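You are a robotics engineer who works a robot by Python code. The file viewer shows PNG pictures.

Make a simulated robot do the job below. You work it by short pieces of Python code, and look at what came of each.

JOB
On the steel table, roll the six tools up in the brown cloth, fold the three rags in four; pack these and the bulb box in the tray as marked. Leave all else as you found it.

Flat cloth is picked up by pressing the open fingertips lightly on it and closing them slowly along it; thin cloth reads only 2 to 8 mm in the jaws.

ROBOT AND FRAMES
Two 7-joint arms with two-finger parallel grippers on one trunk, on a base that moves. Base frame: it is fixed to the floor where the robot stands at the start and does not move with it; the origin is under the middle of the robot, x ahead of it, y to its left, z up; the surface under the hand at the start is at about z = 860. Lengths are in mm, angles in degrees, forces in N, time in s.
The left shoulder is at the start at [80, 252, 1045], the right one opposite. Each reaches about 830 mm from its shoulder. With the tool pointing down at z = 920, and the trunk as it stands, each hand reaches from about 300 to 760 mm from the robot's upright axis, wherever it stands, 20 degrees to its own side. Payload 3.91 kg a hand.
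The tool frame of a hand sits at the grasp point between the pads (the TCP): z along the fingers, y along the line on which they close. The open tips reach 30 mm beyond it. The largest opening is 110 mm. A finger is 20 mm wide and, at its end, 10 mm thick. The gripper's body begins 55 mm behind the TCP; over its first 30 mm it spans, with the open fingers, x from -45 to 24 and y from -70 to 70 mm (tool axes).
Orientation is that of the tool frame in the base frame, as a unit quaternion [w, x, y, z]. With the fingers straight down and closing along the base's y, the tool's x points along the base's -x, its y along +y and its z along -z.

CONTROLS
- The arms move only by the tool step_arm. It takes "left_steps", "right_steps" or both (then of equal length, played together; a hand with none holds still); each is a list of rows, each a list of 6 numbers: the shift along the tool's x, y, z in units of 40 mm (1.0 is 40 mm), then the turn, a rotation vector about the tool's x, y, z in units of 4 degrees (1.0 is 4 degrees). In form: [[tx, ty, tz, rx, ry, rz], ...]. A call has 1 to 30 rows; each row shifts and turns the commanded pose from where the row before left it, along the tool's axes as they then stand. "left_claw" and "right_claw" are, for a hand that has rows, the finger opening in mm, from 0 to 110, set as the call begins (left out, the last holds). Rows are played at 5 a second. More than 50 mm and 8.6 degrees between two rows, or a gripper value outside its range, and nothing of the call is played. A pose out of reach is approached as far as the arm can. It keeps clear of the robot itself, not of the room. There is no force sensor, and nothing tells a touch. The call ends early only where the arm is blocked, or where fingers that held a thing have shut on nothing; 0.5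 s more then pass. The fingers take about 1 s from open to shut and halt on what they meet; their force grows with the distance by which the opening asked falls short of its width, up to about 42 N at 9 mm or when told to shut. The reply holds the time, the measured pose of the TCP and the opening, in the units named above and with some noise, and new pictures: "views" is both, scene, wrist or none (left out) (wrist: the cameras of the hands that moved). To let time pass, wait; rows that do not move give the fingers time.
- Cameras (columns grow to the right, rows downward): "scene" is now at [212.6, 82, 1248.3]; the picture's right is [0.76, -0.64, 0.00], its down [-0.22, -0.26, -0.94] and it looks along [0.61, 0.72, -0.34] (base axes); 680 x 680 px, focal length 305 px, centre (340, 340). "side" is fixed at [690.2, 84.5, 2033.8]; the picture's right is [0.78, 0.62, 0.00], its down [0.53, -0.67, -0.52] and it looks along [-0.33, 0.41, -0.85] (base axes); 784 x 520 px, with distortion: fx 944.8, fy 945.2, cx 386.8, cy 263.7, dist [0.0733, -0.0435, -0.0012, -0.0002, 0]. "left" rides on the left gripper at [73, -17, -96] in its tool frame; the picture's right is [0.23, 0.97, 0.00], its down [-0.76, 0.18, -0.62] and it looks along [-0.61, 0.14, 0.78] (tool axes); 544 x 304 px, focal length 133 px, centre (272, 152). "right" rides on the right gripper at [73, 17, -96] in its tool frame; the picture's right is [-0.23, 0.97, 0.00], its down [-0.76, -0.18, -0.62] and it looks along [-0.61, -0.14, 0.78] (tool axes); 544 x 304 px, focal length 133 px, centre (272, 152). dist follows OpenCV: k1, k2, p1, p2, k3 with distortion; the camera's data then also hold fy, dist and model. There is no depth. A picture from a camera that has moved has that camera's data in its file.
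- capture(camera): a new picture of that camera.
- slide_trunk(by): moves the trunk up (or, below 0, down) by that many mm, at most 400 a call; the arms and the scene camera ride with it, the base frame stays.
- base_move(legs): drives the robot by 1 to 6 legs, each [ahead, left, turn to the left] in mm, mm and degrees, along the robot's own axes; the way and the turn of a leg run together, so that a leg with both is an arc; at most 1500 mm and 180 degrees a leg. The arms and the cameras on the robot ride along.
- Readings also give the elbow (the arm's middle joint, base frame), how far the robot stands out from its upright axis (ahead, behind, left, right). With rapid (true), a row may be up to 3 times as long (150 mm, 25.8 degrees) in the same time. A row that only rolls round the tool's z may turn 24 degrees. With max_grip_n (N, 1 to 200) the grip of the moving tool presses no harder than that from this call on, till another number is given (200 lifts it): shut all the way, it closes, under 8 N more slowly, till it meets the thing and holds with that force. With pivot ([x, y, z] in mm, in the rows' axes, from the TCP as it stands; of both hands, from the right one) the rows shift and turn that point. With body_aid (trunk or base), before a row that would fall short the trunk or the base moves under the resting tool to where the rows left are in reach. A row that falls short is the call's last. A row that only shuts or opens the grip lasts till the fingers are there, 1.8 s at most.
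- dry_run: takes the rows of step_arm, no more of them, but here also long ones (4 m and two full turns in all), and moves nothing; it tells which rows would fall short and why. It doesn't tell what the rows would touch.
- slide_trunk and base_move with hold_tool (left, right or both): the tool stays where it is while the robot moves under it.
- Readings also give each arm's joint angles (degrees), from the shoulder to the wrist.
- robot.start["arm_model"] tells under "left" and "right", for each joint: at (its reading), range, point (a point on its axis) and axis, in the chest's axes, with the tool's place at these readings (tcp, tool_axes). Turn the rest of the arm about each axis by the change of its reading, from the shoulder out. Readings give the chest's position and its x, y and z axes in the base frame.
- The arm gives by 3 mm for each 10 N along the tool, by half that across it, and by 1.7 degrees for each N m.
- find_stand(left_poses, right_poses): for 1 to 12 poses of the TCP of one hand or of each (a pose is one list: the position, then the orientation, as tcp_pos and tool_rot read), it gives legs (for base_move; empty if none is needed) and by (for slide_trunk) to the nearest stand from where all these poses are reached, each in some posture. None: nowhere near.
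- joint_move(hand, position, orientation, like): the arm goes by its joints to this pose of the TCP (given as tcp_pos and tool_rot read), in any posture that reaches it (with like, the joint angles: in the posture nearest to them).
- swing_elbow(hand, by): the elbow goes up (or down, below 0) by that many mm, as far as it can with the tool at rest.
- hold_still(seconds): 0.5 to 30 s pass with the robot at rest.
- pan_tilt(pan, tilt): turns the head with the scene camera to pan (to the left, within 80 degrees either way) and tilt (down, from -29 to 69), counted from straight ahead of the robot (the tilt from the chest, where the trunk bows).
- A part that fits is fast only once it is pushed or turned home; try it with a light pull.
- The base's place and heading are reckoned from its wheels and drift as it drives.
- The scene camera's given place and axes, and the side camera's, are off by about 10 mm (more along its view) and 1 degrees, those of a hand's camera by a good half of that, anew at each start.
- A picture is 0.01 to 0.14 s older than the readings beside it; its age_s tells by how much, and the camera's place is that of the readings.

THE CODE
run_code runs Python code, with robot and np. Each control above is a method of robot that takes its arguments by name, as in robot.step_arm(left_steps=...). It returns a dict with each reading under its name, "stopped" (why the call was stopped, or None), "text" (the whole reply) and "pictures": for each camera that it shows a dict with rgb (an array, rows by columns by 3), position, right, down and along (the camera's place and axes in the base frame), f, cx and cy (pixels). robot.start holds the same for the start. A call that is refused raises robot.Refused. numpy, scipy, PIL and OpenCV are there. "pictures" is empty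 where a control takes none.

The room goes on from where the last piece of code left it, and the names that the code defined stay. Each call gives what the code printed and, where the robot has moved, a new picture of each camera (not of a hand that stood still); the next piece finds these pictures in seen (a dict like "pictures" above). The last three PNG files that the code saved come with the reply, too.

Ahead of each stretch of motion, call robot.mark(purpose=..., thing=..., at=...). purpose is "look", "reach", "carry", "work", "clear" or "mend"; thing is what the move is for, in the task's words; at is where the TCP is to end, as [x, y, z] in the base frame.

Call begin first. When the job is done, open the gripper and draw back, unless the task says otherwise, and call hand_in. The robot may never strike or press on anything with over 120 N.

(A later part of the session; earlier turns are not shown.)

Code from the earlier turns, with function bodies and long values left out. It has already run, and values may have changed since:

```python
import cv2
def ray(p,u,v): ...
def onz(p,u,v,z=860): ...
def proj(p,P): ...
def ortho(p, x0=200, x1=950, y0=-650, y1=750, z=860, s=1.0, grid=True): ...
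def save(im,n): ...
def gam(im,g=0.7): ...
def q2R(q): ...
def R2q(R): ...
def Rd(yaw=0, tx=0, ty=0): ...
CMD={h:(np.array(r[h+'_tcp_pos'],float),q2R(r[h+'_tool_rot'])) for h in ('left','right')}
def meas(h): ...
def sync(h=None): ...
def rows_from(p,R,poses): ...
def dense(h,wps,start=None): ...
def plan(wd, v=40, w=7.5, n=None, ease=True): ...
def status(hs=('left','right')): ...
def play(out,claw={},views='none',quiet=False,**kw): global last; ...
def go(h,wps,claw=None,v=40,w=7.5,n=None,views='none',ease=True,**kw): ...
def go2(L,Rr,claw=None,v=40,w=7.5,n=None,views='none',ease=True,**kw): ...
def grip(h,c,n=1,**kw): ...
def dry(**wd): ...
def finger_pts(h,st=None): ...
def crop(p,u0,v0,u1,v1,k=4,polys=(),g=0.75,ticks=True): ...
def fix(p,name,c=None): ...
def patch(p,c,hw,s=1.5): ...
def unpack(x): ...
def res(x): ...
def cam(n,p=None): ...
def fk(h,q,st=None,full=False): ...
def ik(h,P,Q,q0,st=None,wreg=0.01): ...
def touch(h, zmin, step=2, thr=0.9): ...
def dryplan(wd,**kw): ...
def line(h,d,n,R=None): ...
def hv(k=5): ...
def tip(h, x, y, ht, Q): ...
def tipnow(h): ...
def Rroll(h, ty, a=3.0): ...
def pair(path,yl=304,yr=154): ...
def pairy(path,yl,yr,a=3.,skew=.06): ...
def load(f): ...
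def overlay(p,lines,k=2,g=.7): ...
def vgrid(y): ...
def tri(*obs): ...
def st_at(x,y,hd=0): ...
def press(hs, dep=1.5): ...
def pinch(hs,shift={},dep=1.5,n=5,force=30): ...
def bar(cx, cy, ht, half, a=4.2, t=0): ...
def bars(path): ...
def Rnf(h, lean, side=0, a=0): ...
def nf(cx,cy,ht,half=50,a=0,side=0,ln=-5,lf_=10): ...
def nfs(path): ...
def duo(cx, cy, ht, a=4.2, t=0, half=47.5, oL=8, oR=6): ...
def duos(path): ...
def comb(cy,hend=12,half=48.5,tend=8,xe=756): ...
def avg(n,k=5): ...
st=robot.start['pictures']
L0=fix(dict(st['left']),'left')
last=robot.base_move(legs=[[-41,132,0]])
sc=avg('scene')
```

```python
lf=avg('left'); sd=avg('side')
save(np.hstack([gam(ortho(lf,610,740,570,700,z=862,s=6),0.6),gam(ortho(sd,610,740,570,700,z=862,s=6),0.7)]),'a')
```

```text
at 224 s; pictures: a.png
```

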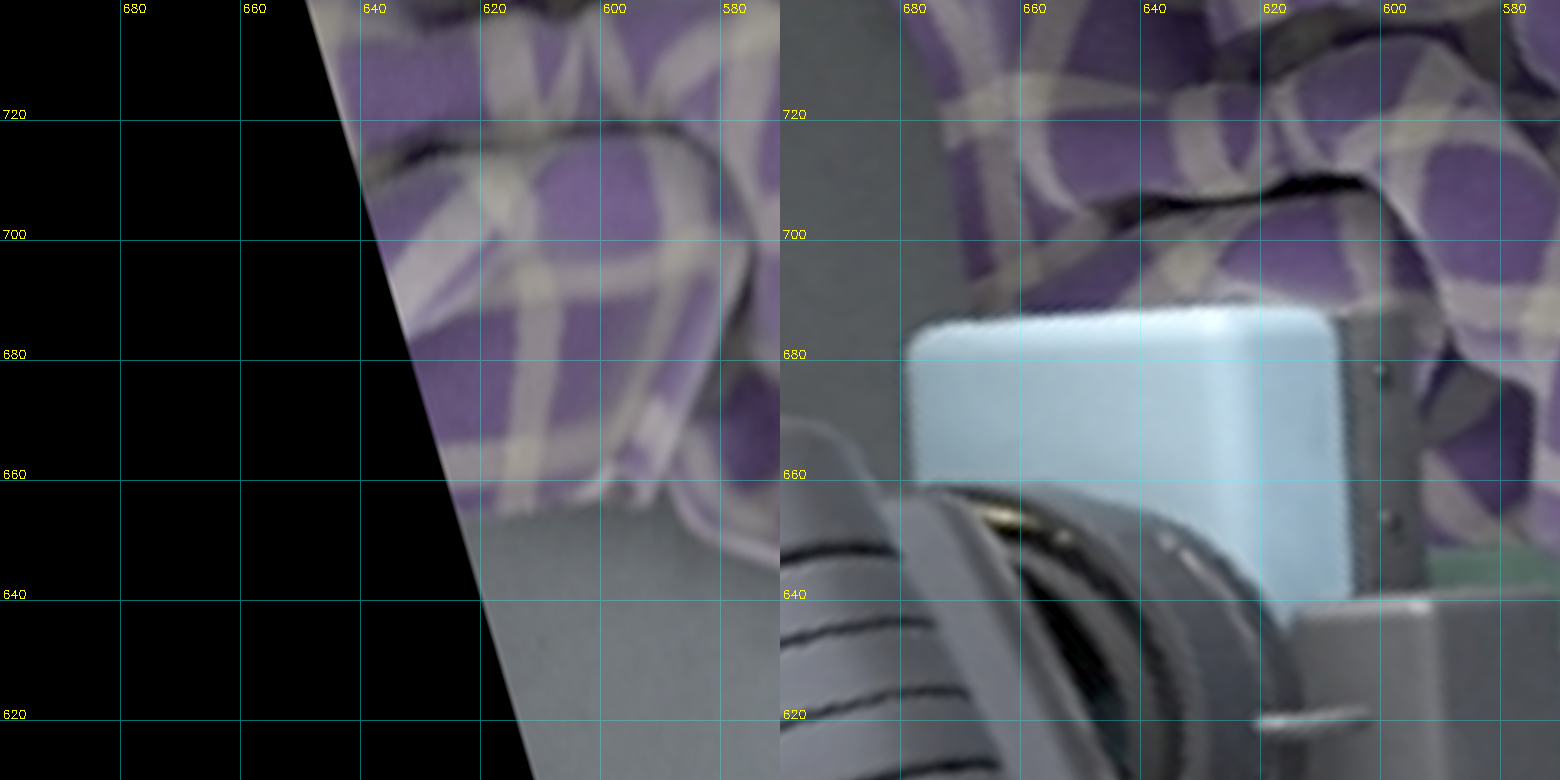

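```python
QL=Rd(6); QR=Rd(86,10,0)
print(QR.apply([0,0,1]))
L_in=[tip('left',645,590,85,Rd(-45)),tip('left',659,626,48,Rd(0)),tip('left',661,630,28,QL)]
R_in=[tip('right',645,425,100,Rd(91,4)),tip('right',651,492,55,Rd(87,9)),tip('right',653,506,28,QR)]
dryplan({'left':L_in,'right':R_in})
L_up=[tip('left',661,630,2,QL),tip('left',668,637,70,Rd(6,0,-8)),tip('left',692,646,165,Rd(5,0,-22)),tip('left',728,652,245,Rd(4,0,-35))]
R_up=[tip('right',653,506,2,QR),tip('right',668,490,62,Rd(88,8,-8)),tip('right',700,465,150,Rd(92,4,-22)),tip('right',743,451,226,Rd(94,0,-35))]
dryplan({'left':L_in+L_up,'right':R_in+R_up},v=48,w=8.4)
L_dn=[tip('left',690,649,210,Rd(4,0,-32)),tip('left',615,644,135,Rd(4,0,-25)),tip('left',540,639,60,Rd(4,0,-17)),tip('left',495,636,18,Rd(4,0,-12)),tip('left',478,635,7,Rd(4,0,-10))]
R_dn=[tip('right',708,448,194,Rd(94,0,-32)),tip('right',638,443,123,Rd(94,0,-25)),tip('right',568,438,54,Rd(94,0,-17)),tip('right',528,435,16,Rd(94,0,-12)),tip('right',512,434,7,Rd(94,0,-10))]
def longdry(L,R):
    # dry run through waypoints as long rows
    args={'left_steps':rows_from(*CMD['left'],L),'right_steps':rows_from(*CMD['right'],R)}
    print(robot.dry_run(**args)['text'])
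longdry(L_in+L_up+L_dn,R_in+R_up+R_dn)
```

```text
[ 0.    0.17 -0.98]
dry: every row is in reach
dry: every row is in reach
every row is in reach
at 224 s; pictures: scene, side
```

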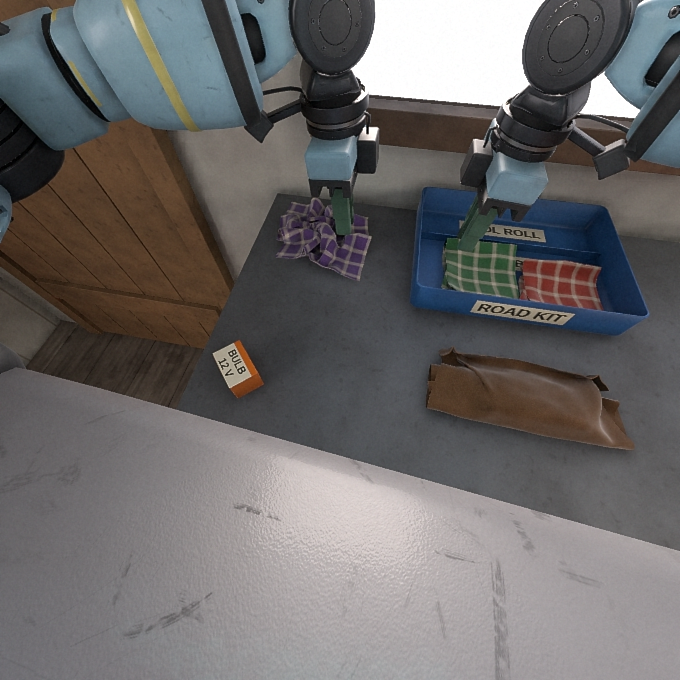

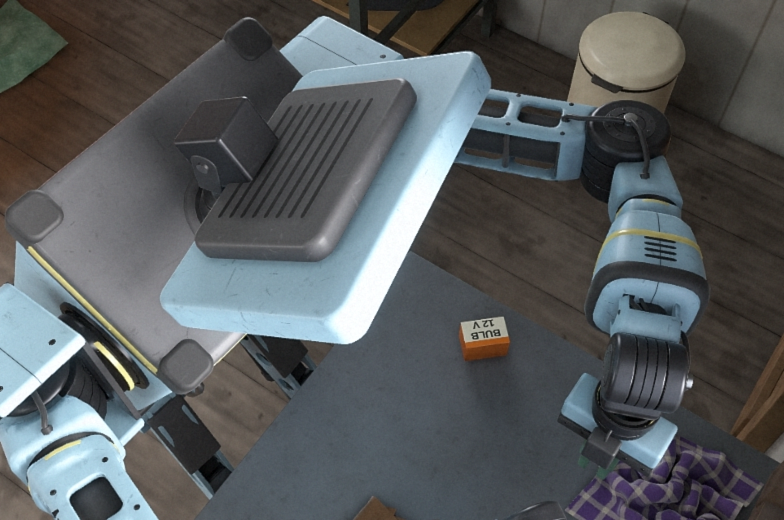

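```python
robot.mark(purpose='reach',thing='purple rag',at=[661,630,888])
go2(L_in,R_in,claw=26)
lf=avg('left',3); rt=avg('right',3); sc=avg('scene',3)
save(np.hstack([gam(crop(lf,190,40,370,190,5),0.7),gam(crop(rt,190,40,370,190,5),0.7)]),'a')
def mk(im,x1,y1,s,pts,col=(255,0,0)):
    im=im.copy()
    for P in pts:
        cv2.polylines(im,[np.array([[(y1-q[1])*s,(x1-q[0])*s] for q in P]).astype(np.int32)],True,col,1)
    return im
def foot(h,op,pose=None):
    p,Q=pose or meas(h); out=[]
    for sg in (1,-1):
        out.append([p+Q.apply([a,sg*b,30]) for a,b in [(-10,op/2),(10,op/2),(10,op/2+10),(-10,op/2+10)]])
    return out
F=foot('left',26)+foot('right',26)
save(np.hstack([mk(gam(ortho(lf,600,730,580,700,z=862,s=6),0.6),730,700,6,F),mk(gam(ortho(rt,600,730,450,570,z=862,s=6),0.6),730,570,6,F)]),'b')
```

```text
left tcp [660.5 630.1 915.1] d [-0.5  0.1 -0.4] drot [ 0.2  0.  -0.2] grip 25.7 j [116.9, 37.7, -90.6, 87.1, 88.9, -88.7, 55.3]
right tcp [653.5 500.6 921.6] d [ 0.5 -0.2  0.1] drot [-0.1  0.1 -0.1] grip 25.7 j [120.7, -3.5, -96.7, 59.7, 100.3, -76.6, -24.0]
at 228 s; pictures: scene, right, left, side, a.png, b.png
```

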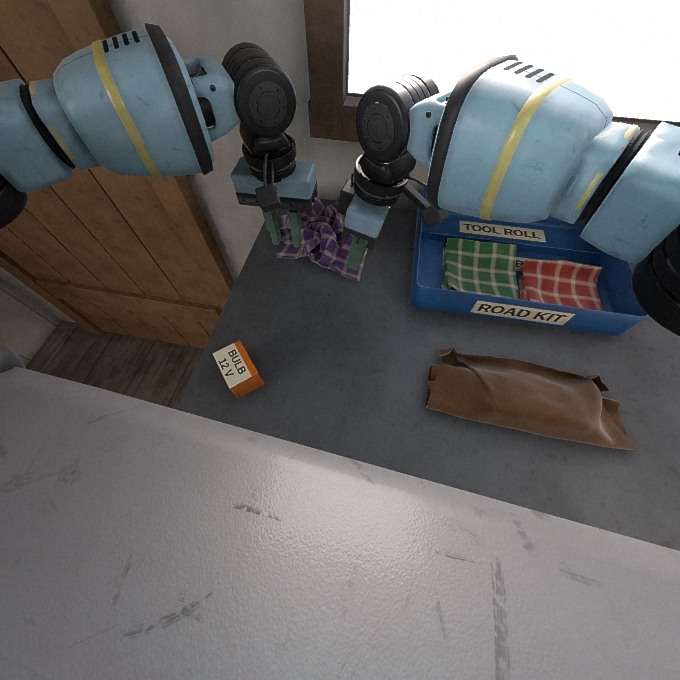

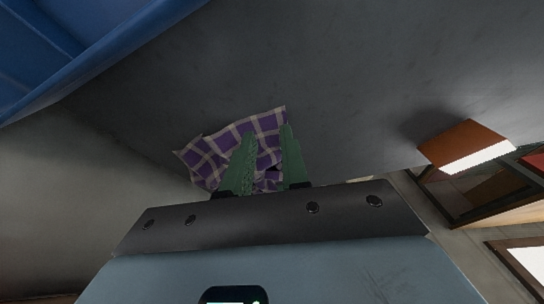

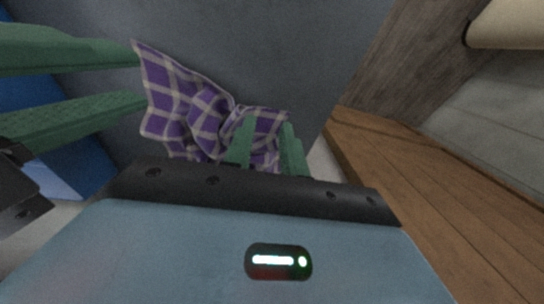

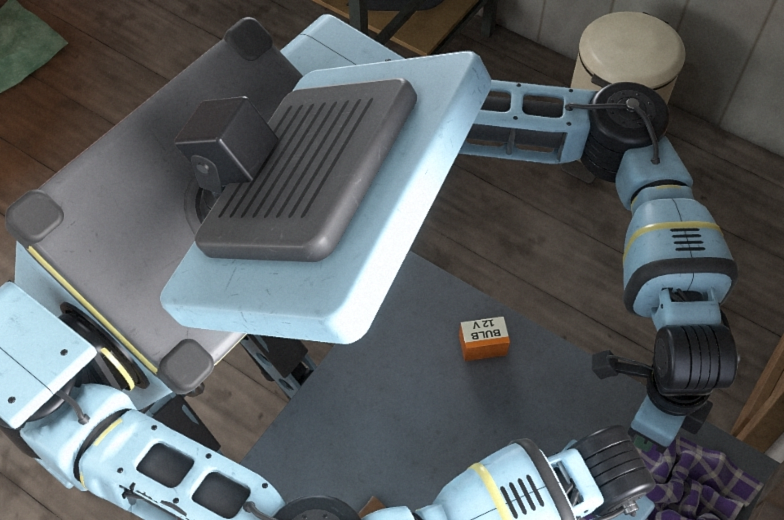

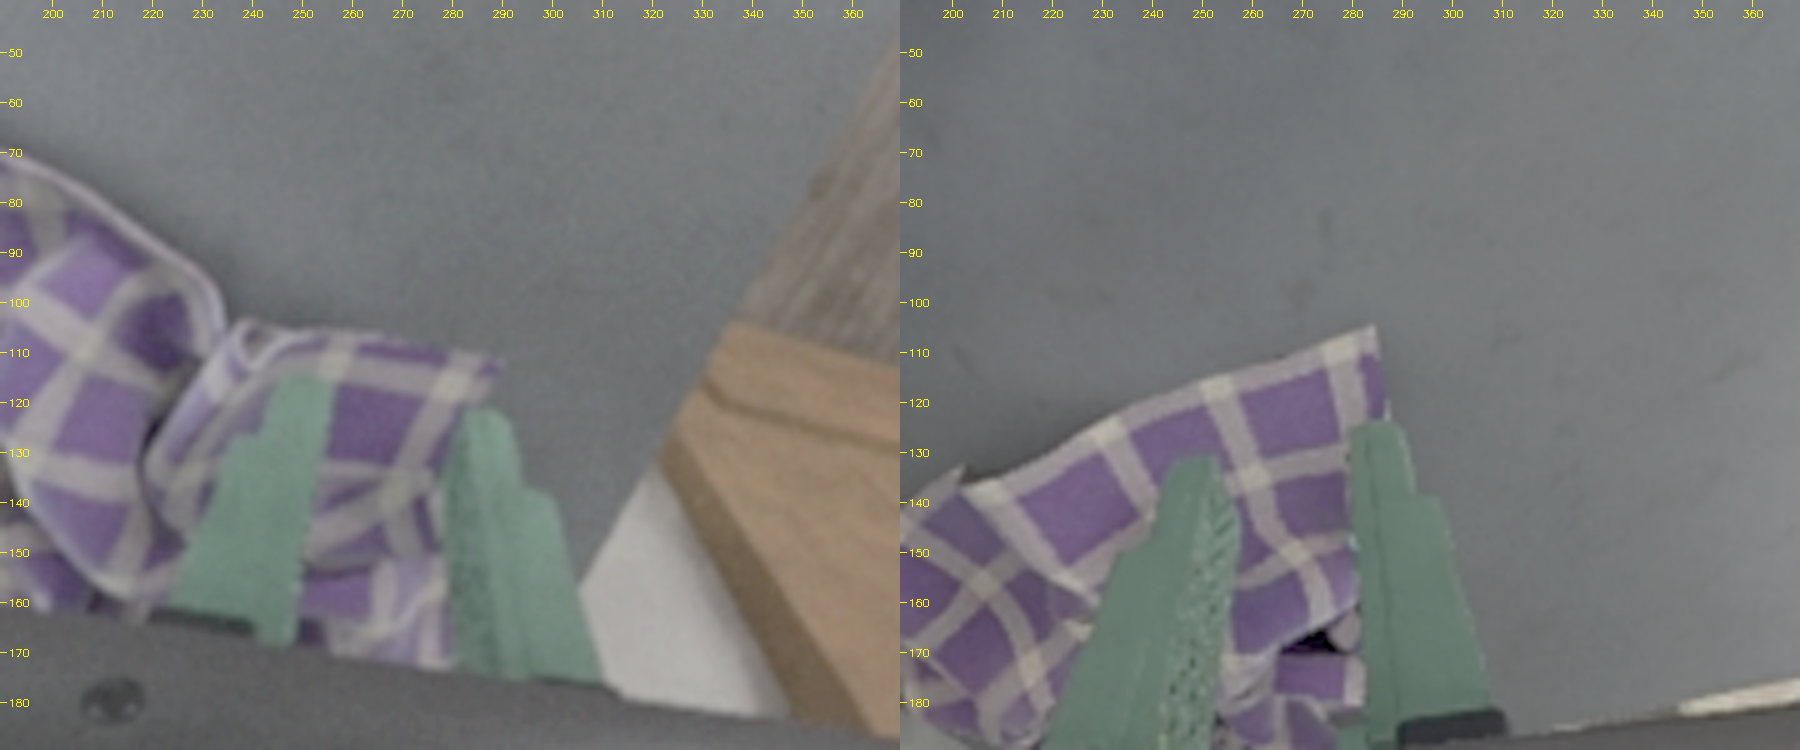

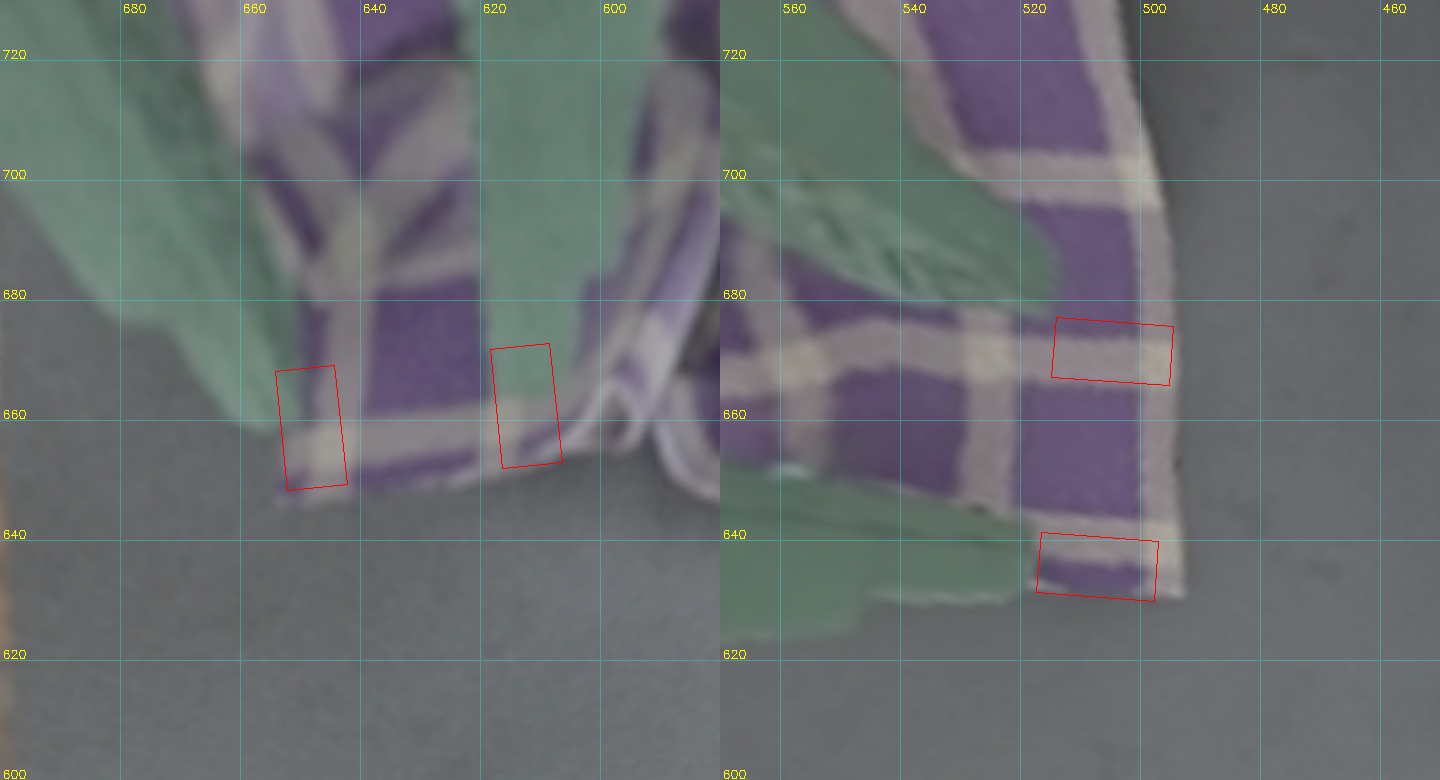

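```python
go2([tip('left',663,629,6,QL)],[tip('right',655,507,7,QR)],v=20)
touch(['left','right'],zmin=880,step=2,thr=1.0)
status()
```

```text
left tcp [662.8 630.1 893.9] d [-0.2  1.1  0.4] drot [ 0.2  0.  -0.2] grip 25.7 j [114.8, 37.3, -91.2, 86.1, 87.4, -86.8, 54.8]
right tcp [654.6 501.1 901.1] d [-0.4 -0.7  0.6] drot [-0.1  0.1  0.1] grip 25.7 j [119.4, -4.0, -98.8, 58.7, 100.5, -74.3, -24.7]
  z [('left', np.float64(891.5), np.float64(891.6)), ('right', np.float64(898.5), np.float64(898.8))]
  z [('left', np.float64(889.5), np.float64(890.5)), ('right', np.float64(896.5), np.float64(897.4))]
  z [('right', np.float64(894.5), np.float64(897.1))]
  z [('left', np.float64(887.5), np.float64(887.8))]
  z [('left', np.float64(885.5), np.float64(887.0))]
left tcp [662.5 629.3 887. ] d [-0.5  0.3  1.5] drot [ 0.2 -0.1 -0.2] grip 25.7 j [114.1, 37.1, -91.3, 86.0, 86.8, -86.2, 54.8]
right tcp [654.7 501.2 897.1] d [-0.3 -0.6  2.6] drot [-0.  -0.1  0.1] grip 25.7 j [119.0, -4.1, -98.9, 58.6, 100.1, -73.9, -24.7]
at 232 s; pictures: scene, right, left, side
```

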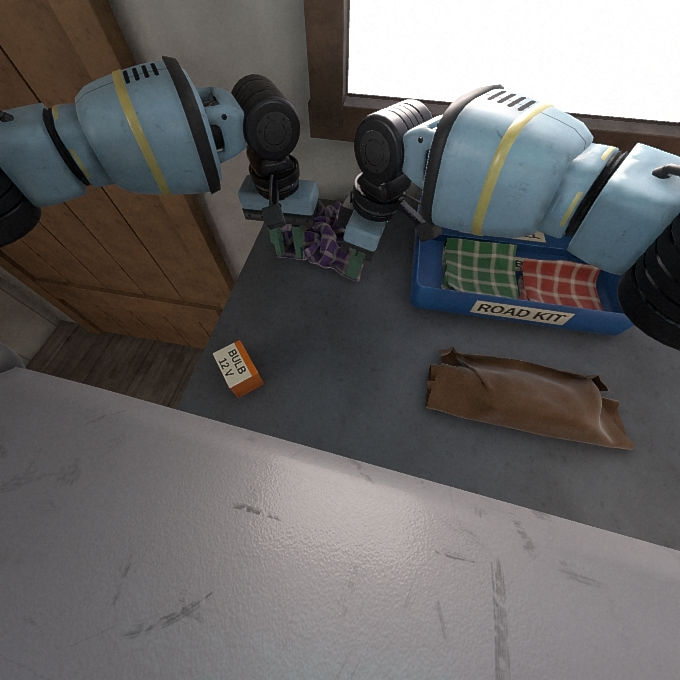

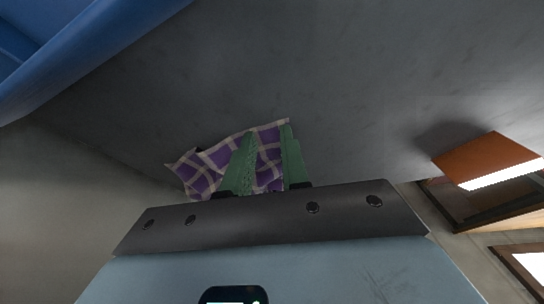

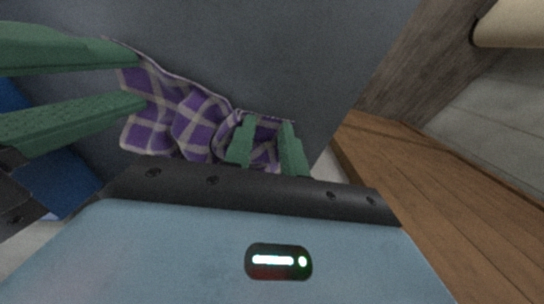

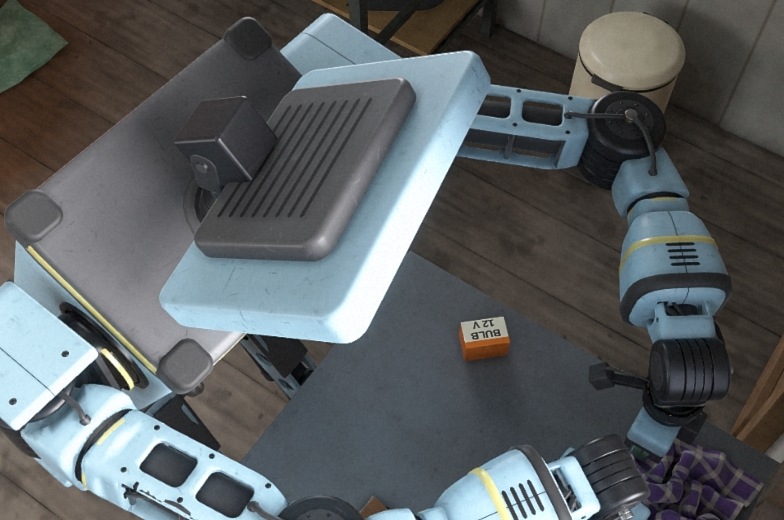

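```python
robot.mark(purpose='work',thing='purple rag',at=[663,629,886])
pinch(['left','right'],dep=1.7)
hv()
```

```text
left tcp [662.2 629.4 886.9] d [-0.8  0.4  1.6] drot [-0.1 -0.1  0.2] grip 0.0 j [114.0, 37.3, -91.0, 86.2, 86.9, -86.1, 55.1]
right tcp [654.2 501.2 896.9] d [-0.8 -0.6  1.5] drot [-0.1 -0.  -0.1] grip 2.3 j [118.9, -4.0, -98.8, 58.7, 100.0, -74.1, -24.5]
at 235 s; pictures: scene, right, left, side, c1.png
```

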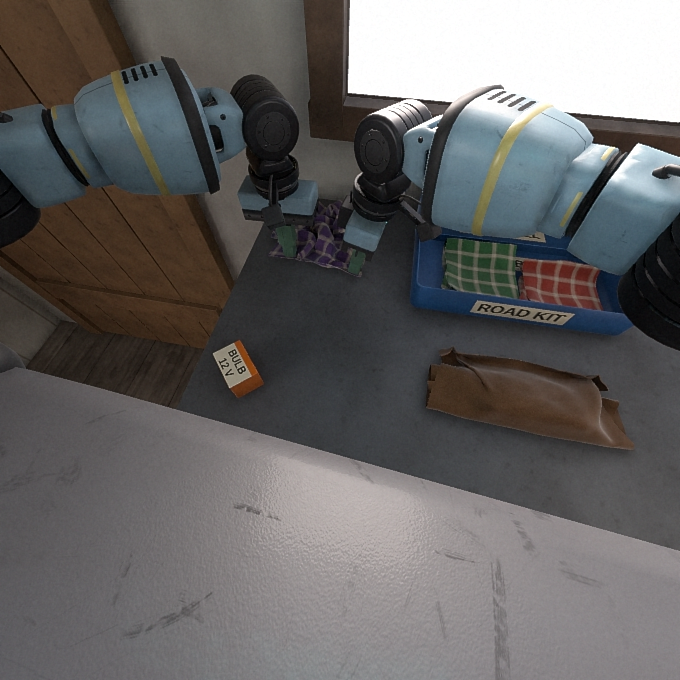

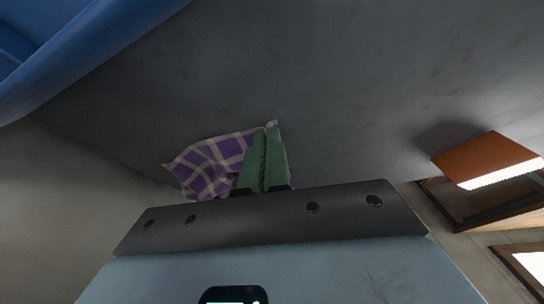

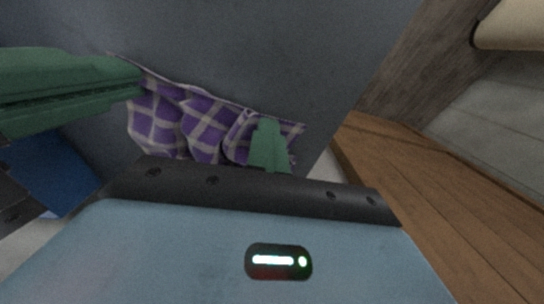

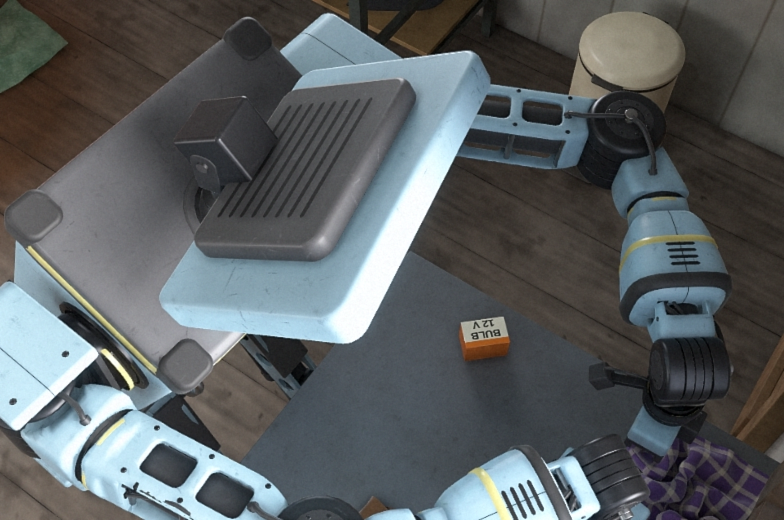

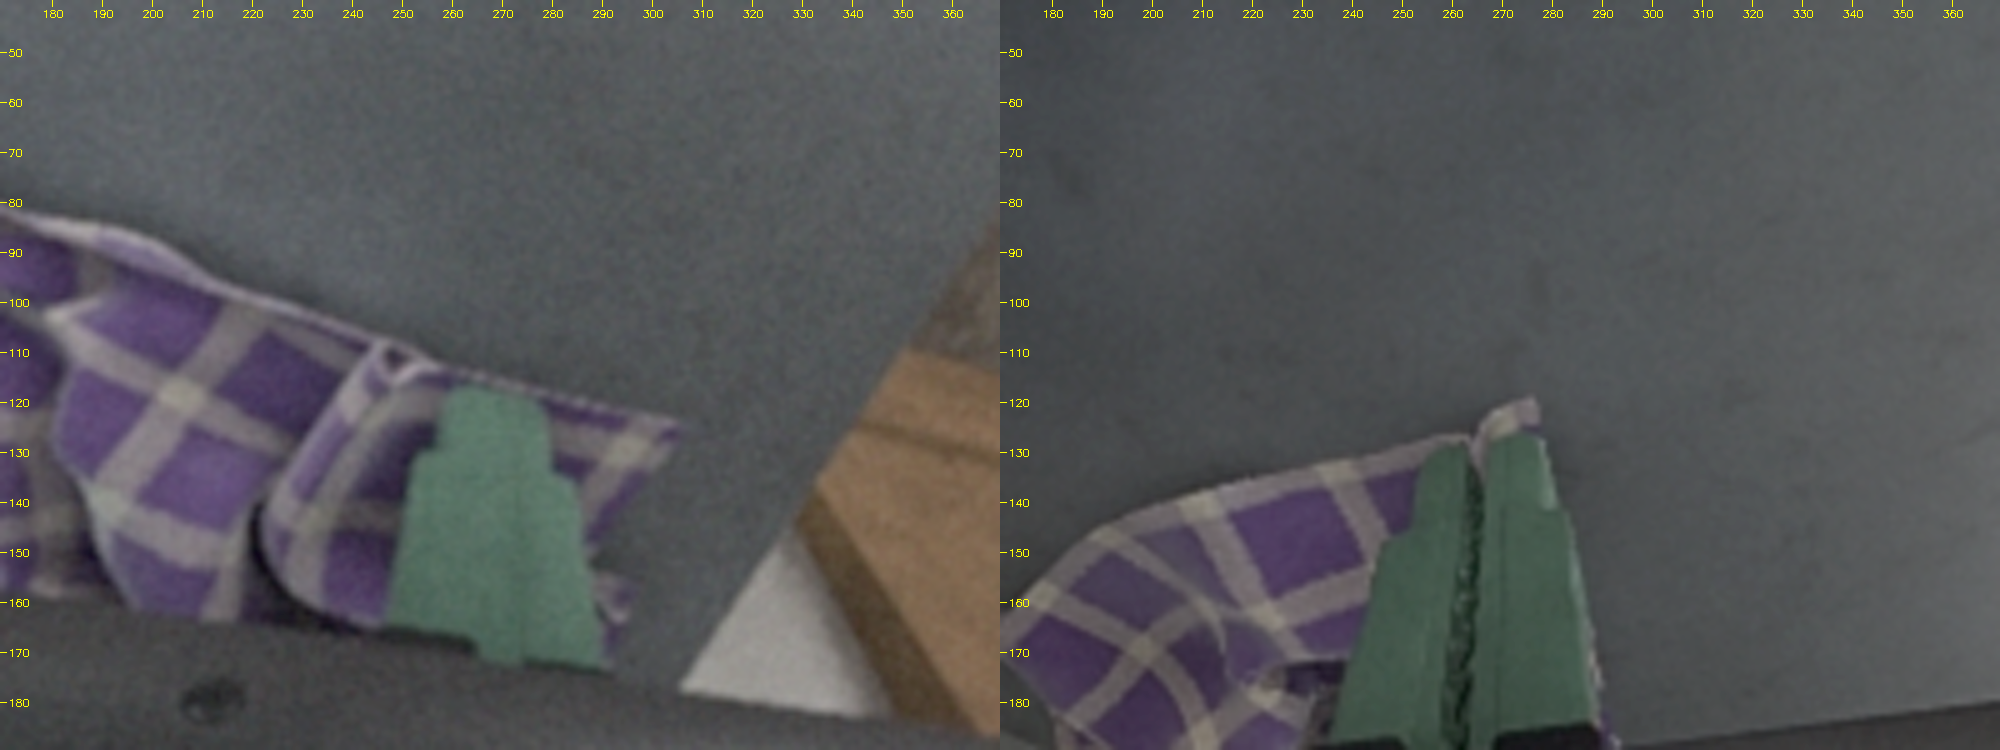

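```python
lf=avg('left',5); sc=avg('scene',5)
F=foot('left',0)
save(np.hstack([mk(gam(ortho(lf,620,720,580,700,z=861,s=7),0.6),720,700,7,F),mk(gam(ortho(sc,620,720,580,700,z=861,s=7),0.6),720,700,7,F)]),'b')
save(gam(crop(lf,220,95,320,175,10),0.7),'a')
```

```text
at 235 s; pictures: b.png, a.png
```

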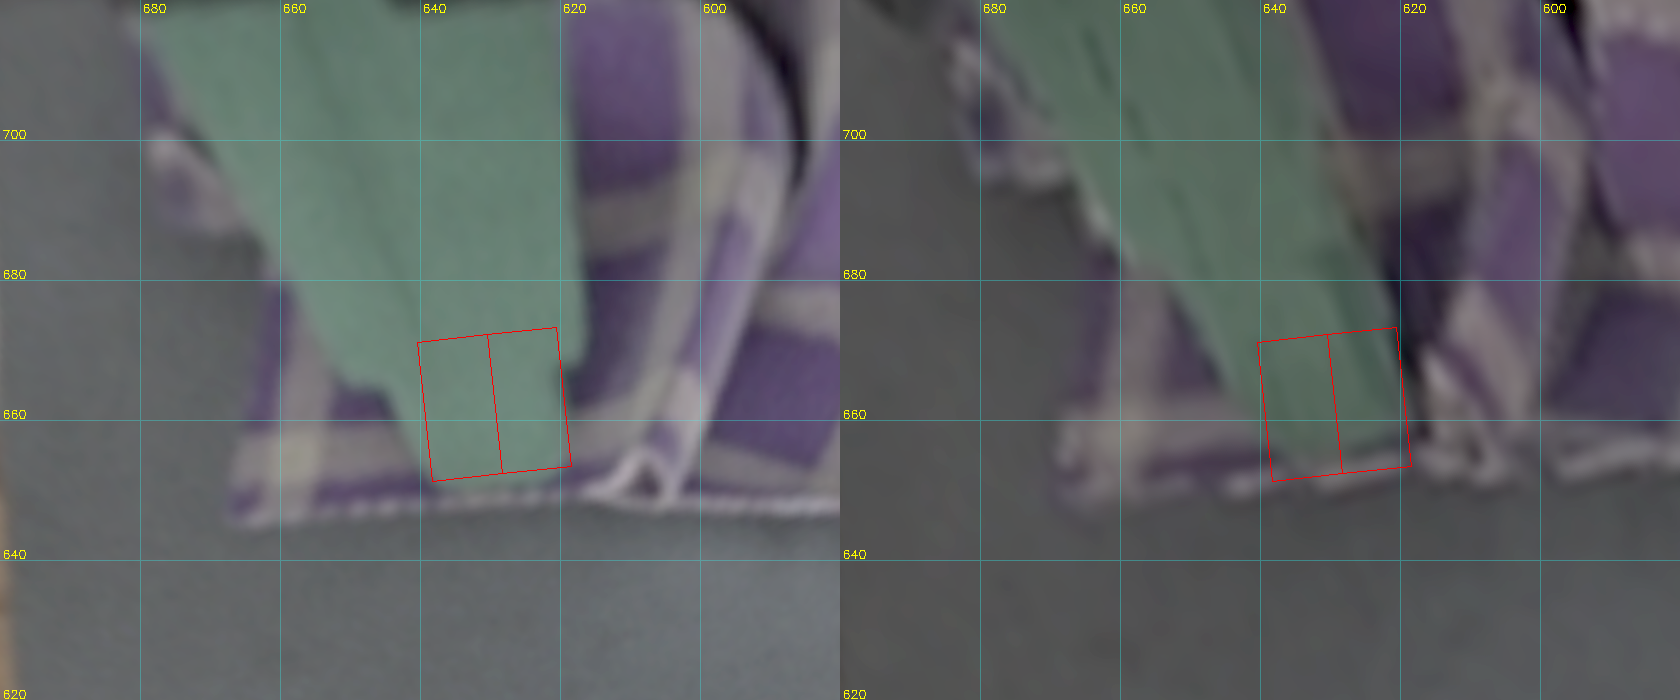

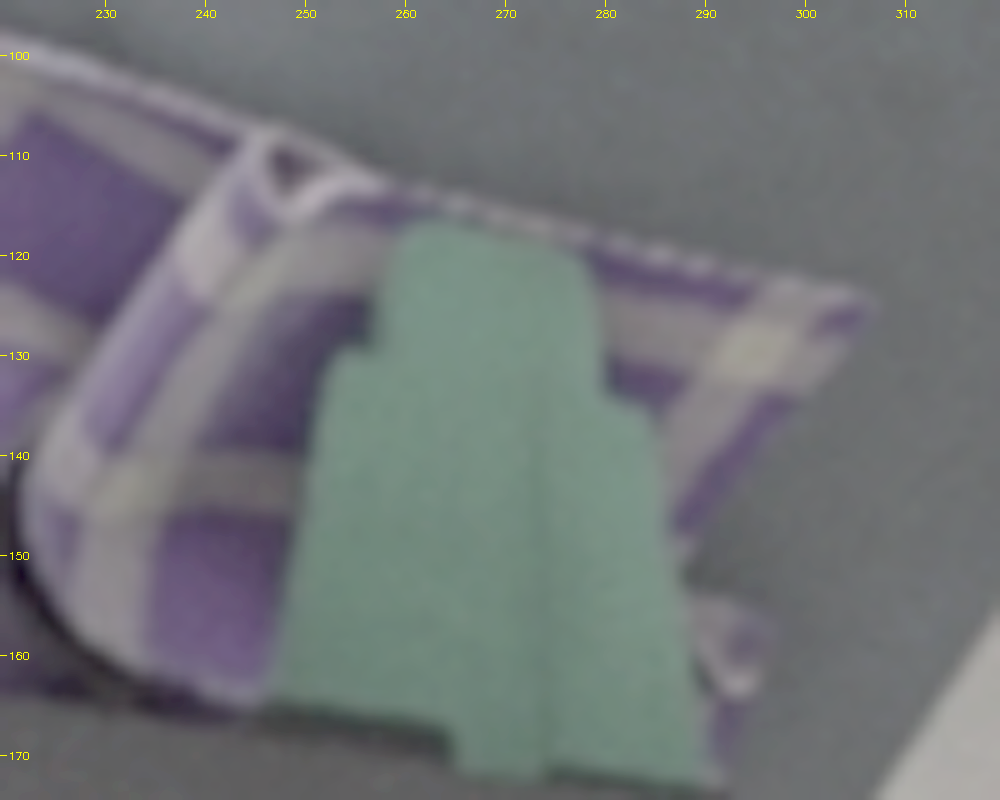

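```python
robot.mark(purpose='mend',thing='purple rag',at=[661,642,886])
QL2=Rd(5,-1.1,0)
go('left',[tip('left',662,631,6,QL)],n=1,quiet=True)
go('left',[tip('left',661,641,7,QL2),tip('left',661,642,3,QL2)],claw=26,n=3)
touch('left',zmin=880,step=2,thr=1.3)
lf=avg('left',3)
save(np.hstack([gam(crop(lf,220,95,320,175,8),0.7)]),'a'); status(['left'])
```

```text
left tcp [661.1 643.6 891. ] d [0.1 1.  0.5] drot [0.2 0.1 0.2] grip 26.0 j [114.9, 39.5, -91.6, 86.7, 88.4, -85.6, 52.4]
  z [('left', np.float64(888.5), np.float64(889.0))]
  z [('left', np.float64(886.5), np.float64(887.0))]
  z [('left', np.float64(884.5), np.float64(886.5))]
left tcp [660.9 643.  886.5] d [-0.1  0.4  2. ] drot [0.3 0.1 0.2] grip 26.0 j [114.4, 39.4, -91.7, 86.6, 88.0, -85.2, 52.5]
at 238 s; pictures: scene, left, side, a.png
```

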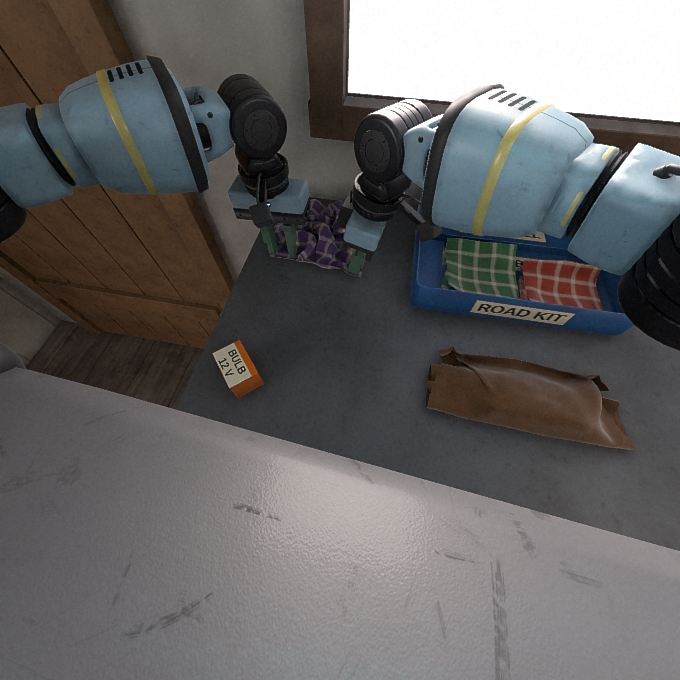

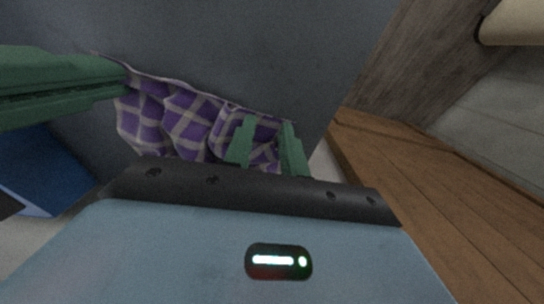

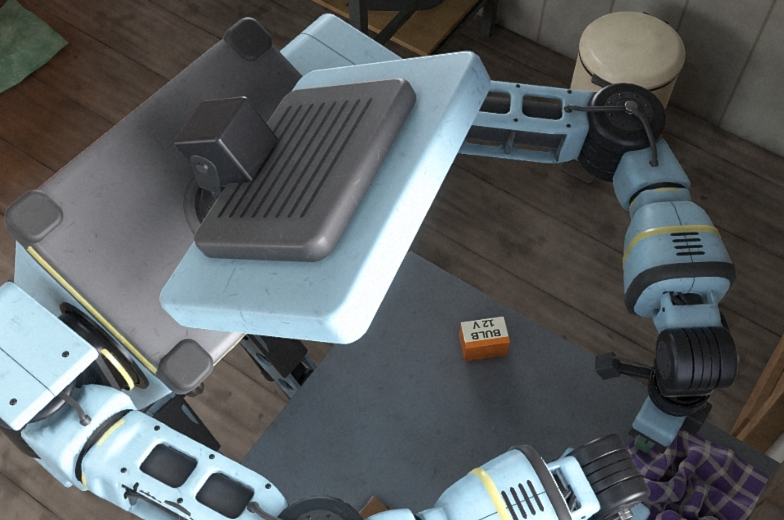

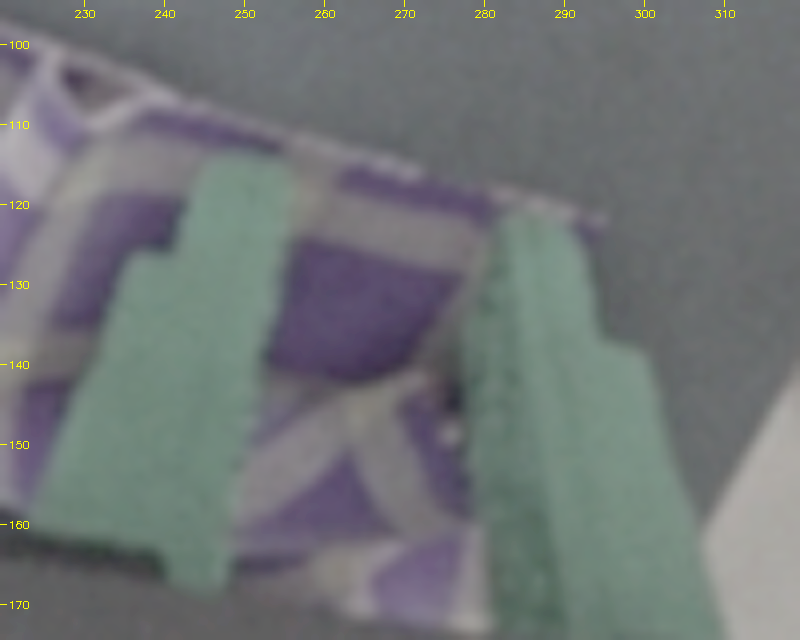

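```python
pinch(['left'],dep=2.5)
lf=avg('left',3)
save(np.hstack([gam(crop(lf,220,95,320,175,8),0.7)]),'a')
```

```text
left tcp [660.9 642.9 886.2] d [-0.1  0.3  2.2] drot [-0.2 -0.1  0.2] grip 1.6 j [114.3, 39.5, -91.5, 86.8, 87.9, -84.9, 52.5]
at 243 s; pictures: scene, left, side, a.png
```

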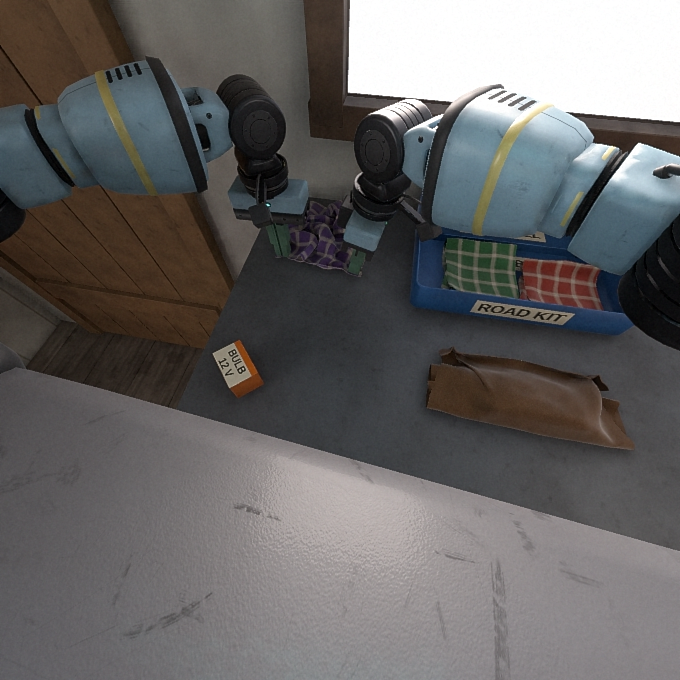

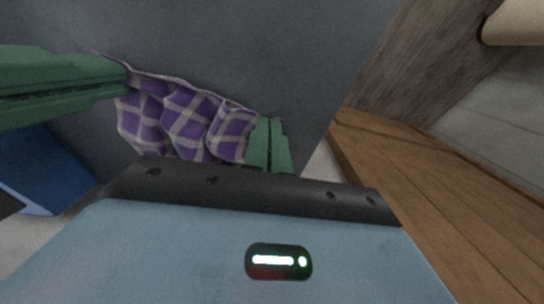

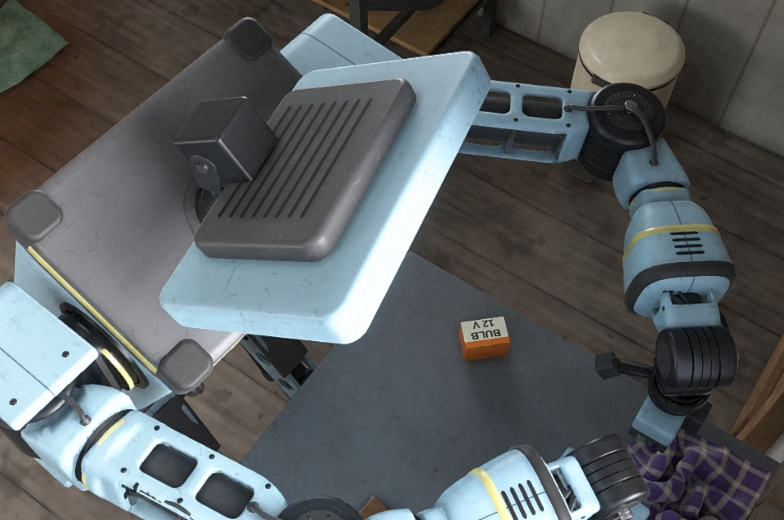

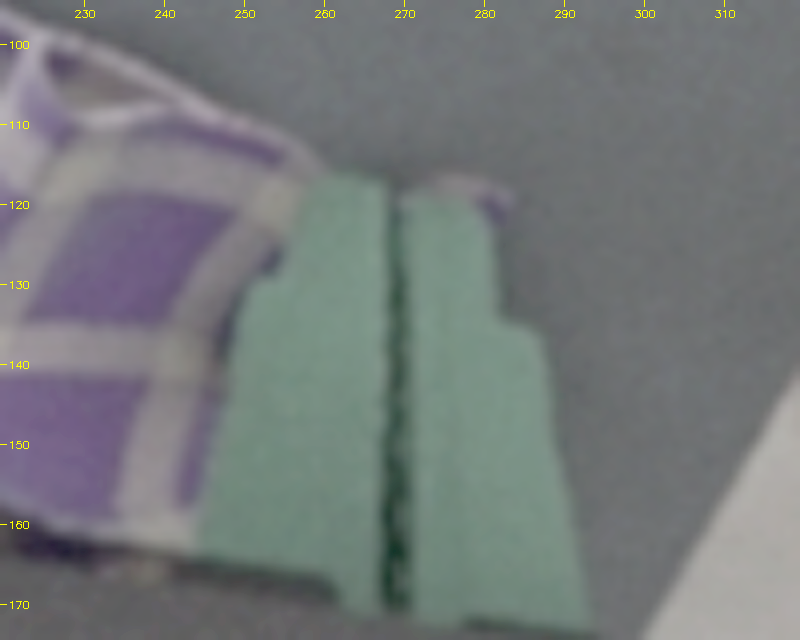

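```python
robot.mark(purpose='work',thing='purple rag',at=[711,654,1127])
L_up=[tip('left',662,643,15,QL2),tip('left',668,646,70,Rd(5,0,-8)),tip('left',692,651,165,Rd(5,0,-22)),tip('left',728,654,245,Rd(4,0,-35))]
R_up=[tip('right',655,505,15,QR),tip('right',668,490,64,Rd(88,8,-8)),tip('right',700,465,150,Rd(92,4,-22)),tip('right',741,452,226,Rd(94,0,-35))]
go2(L_up,R_up,v=28)
sc=avg('scene',3)
save(gam(crop(sc,180,0,480,300,3),0.7),'a')
```

```text
left tcp [ 710.7  654.2 1127.8] d [-0.1  0.2  0.7] drot [ 0.  -0.2  0.2] grip 1.6 j [133.7, 44.3, -83.4, 95.9, 75.2, -84.2, 55.7]
right tcp [ 723.6  451.5 1115.3] d [-0.2 -0.5  0.7] drot [-0.  -0.1  0.2] grip 2.3 j [142.9, 0.9, -100.2, 68.3, 83.9, -76.6, -25.2]
at 248 s; pictures: scene, right, left, side, a.png
```

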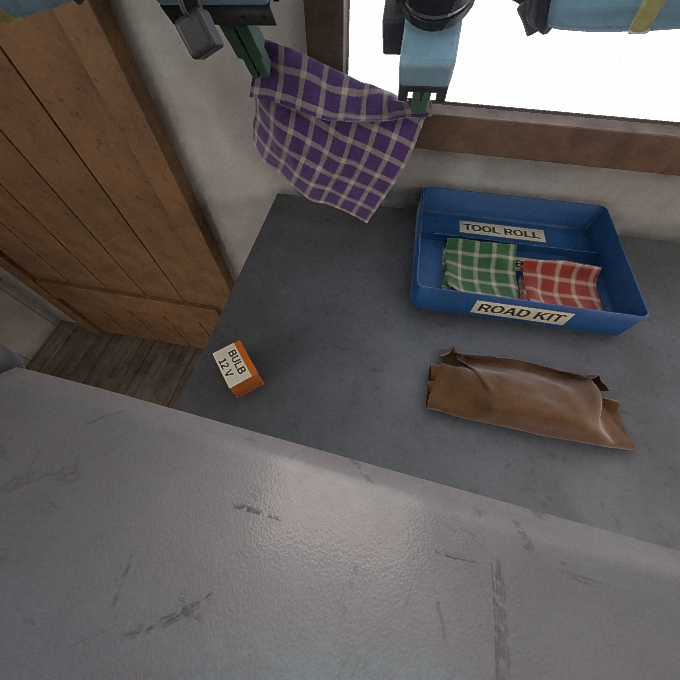

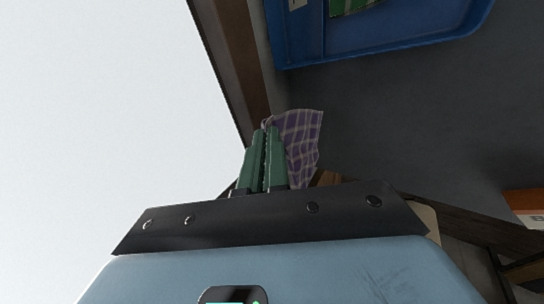

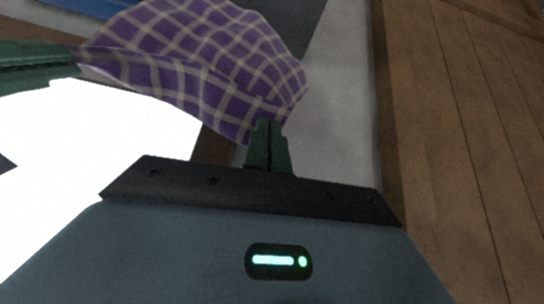

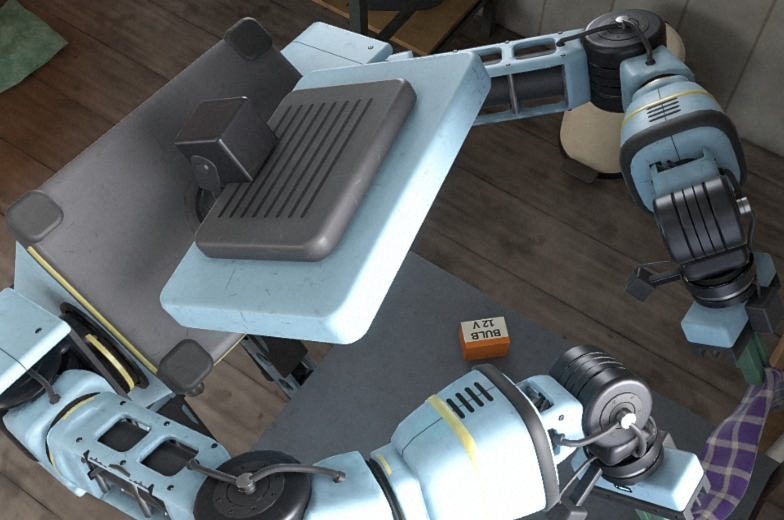

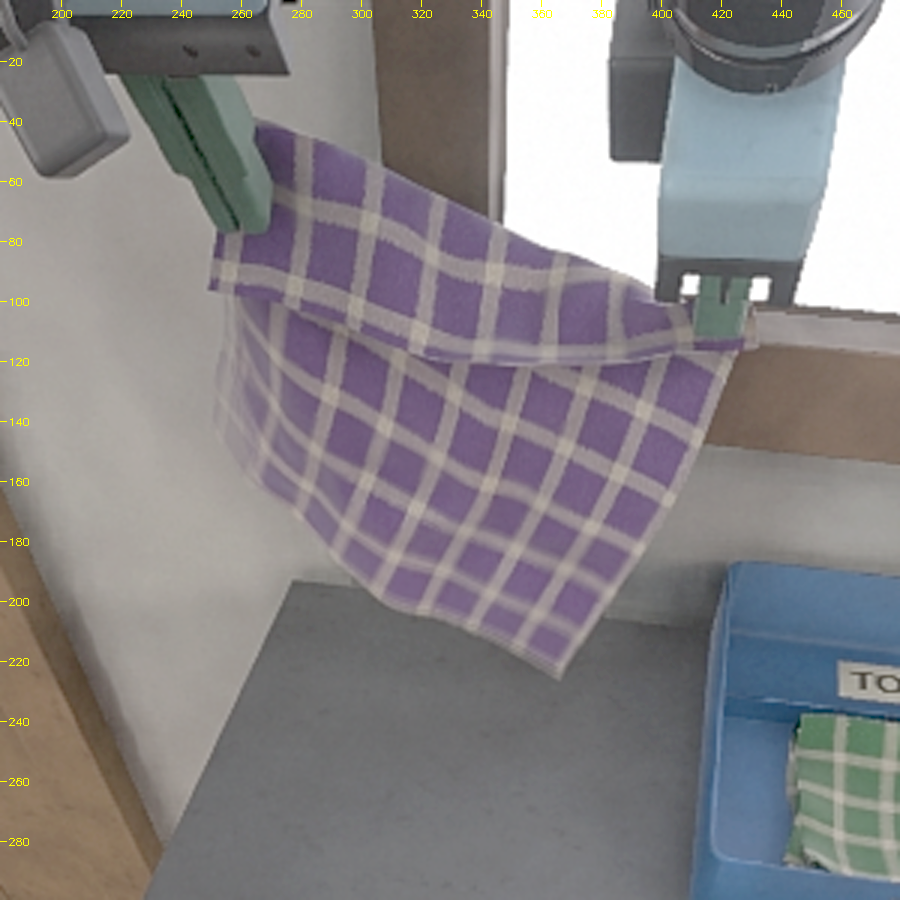

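```python
rt=avg('right',3); lf=avg('left',3)
save(np.hstack([gam(crop(rt,230,80,350,200,7),0.6)]),'a')
save(gam(crop(lf,60,0,340,160,6),0.6),'b')
```

```text
(*obs)
at 248 s; pictures: a.png, b.png
```

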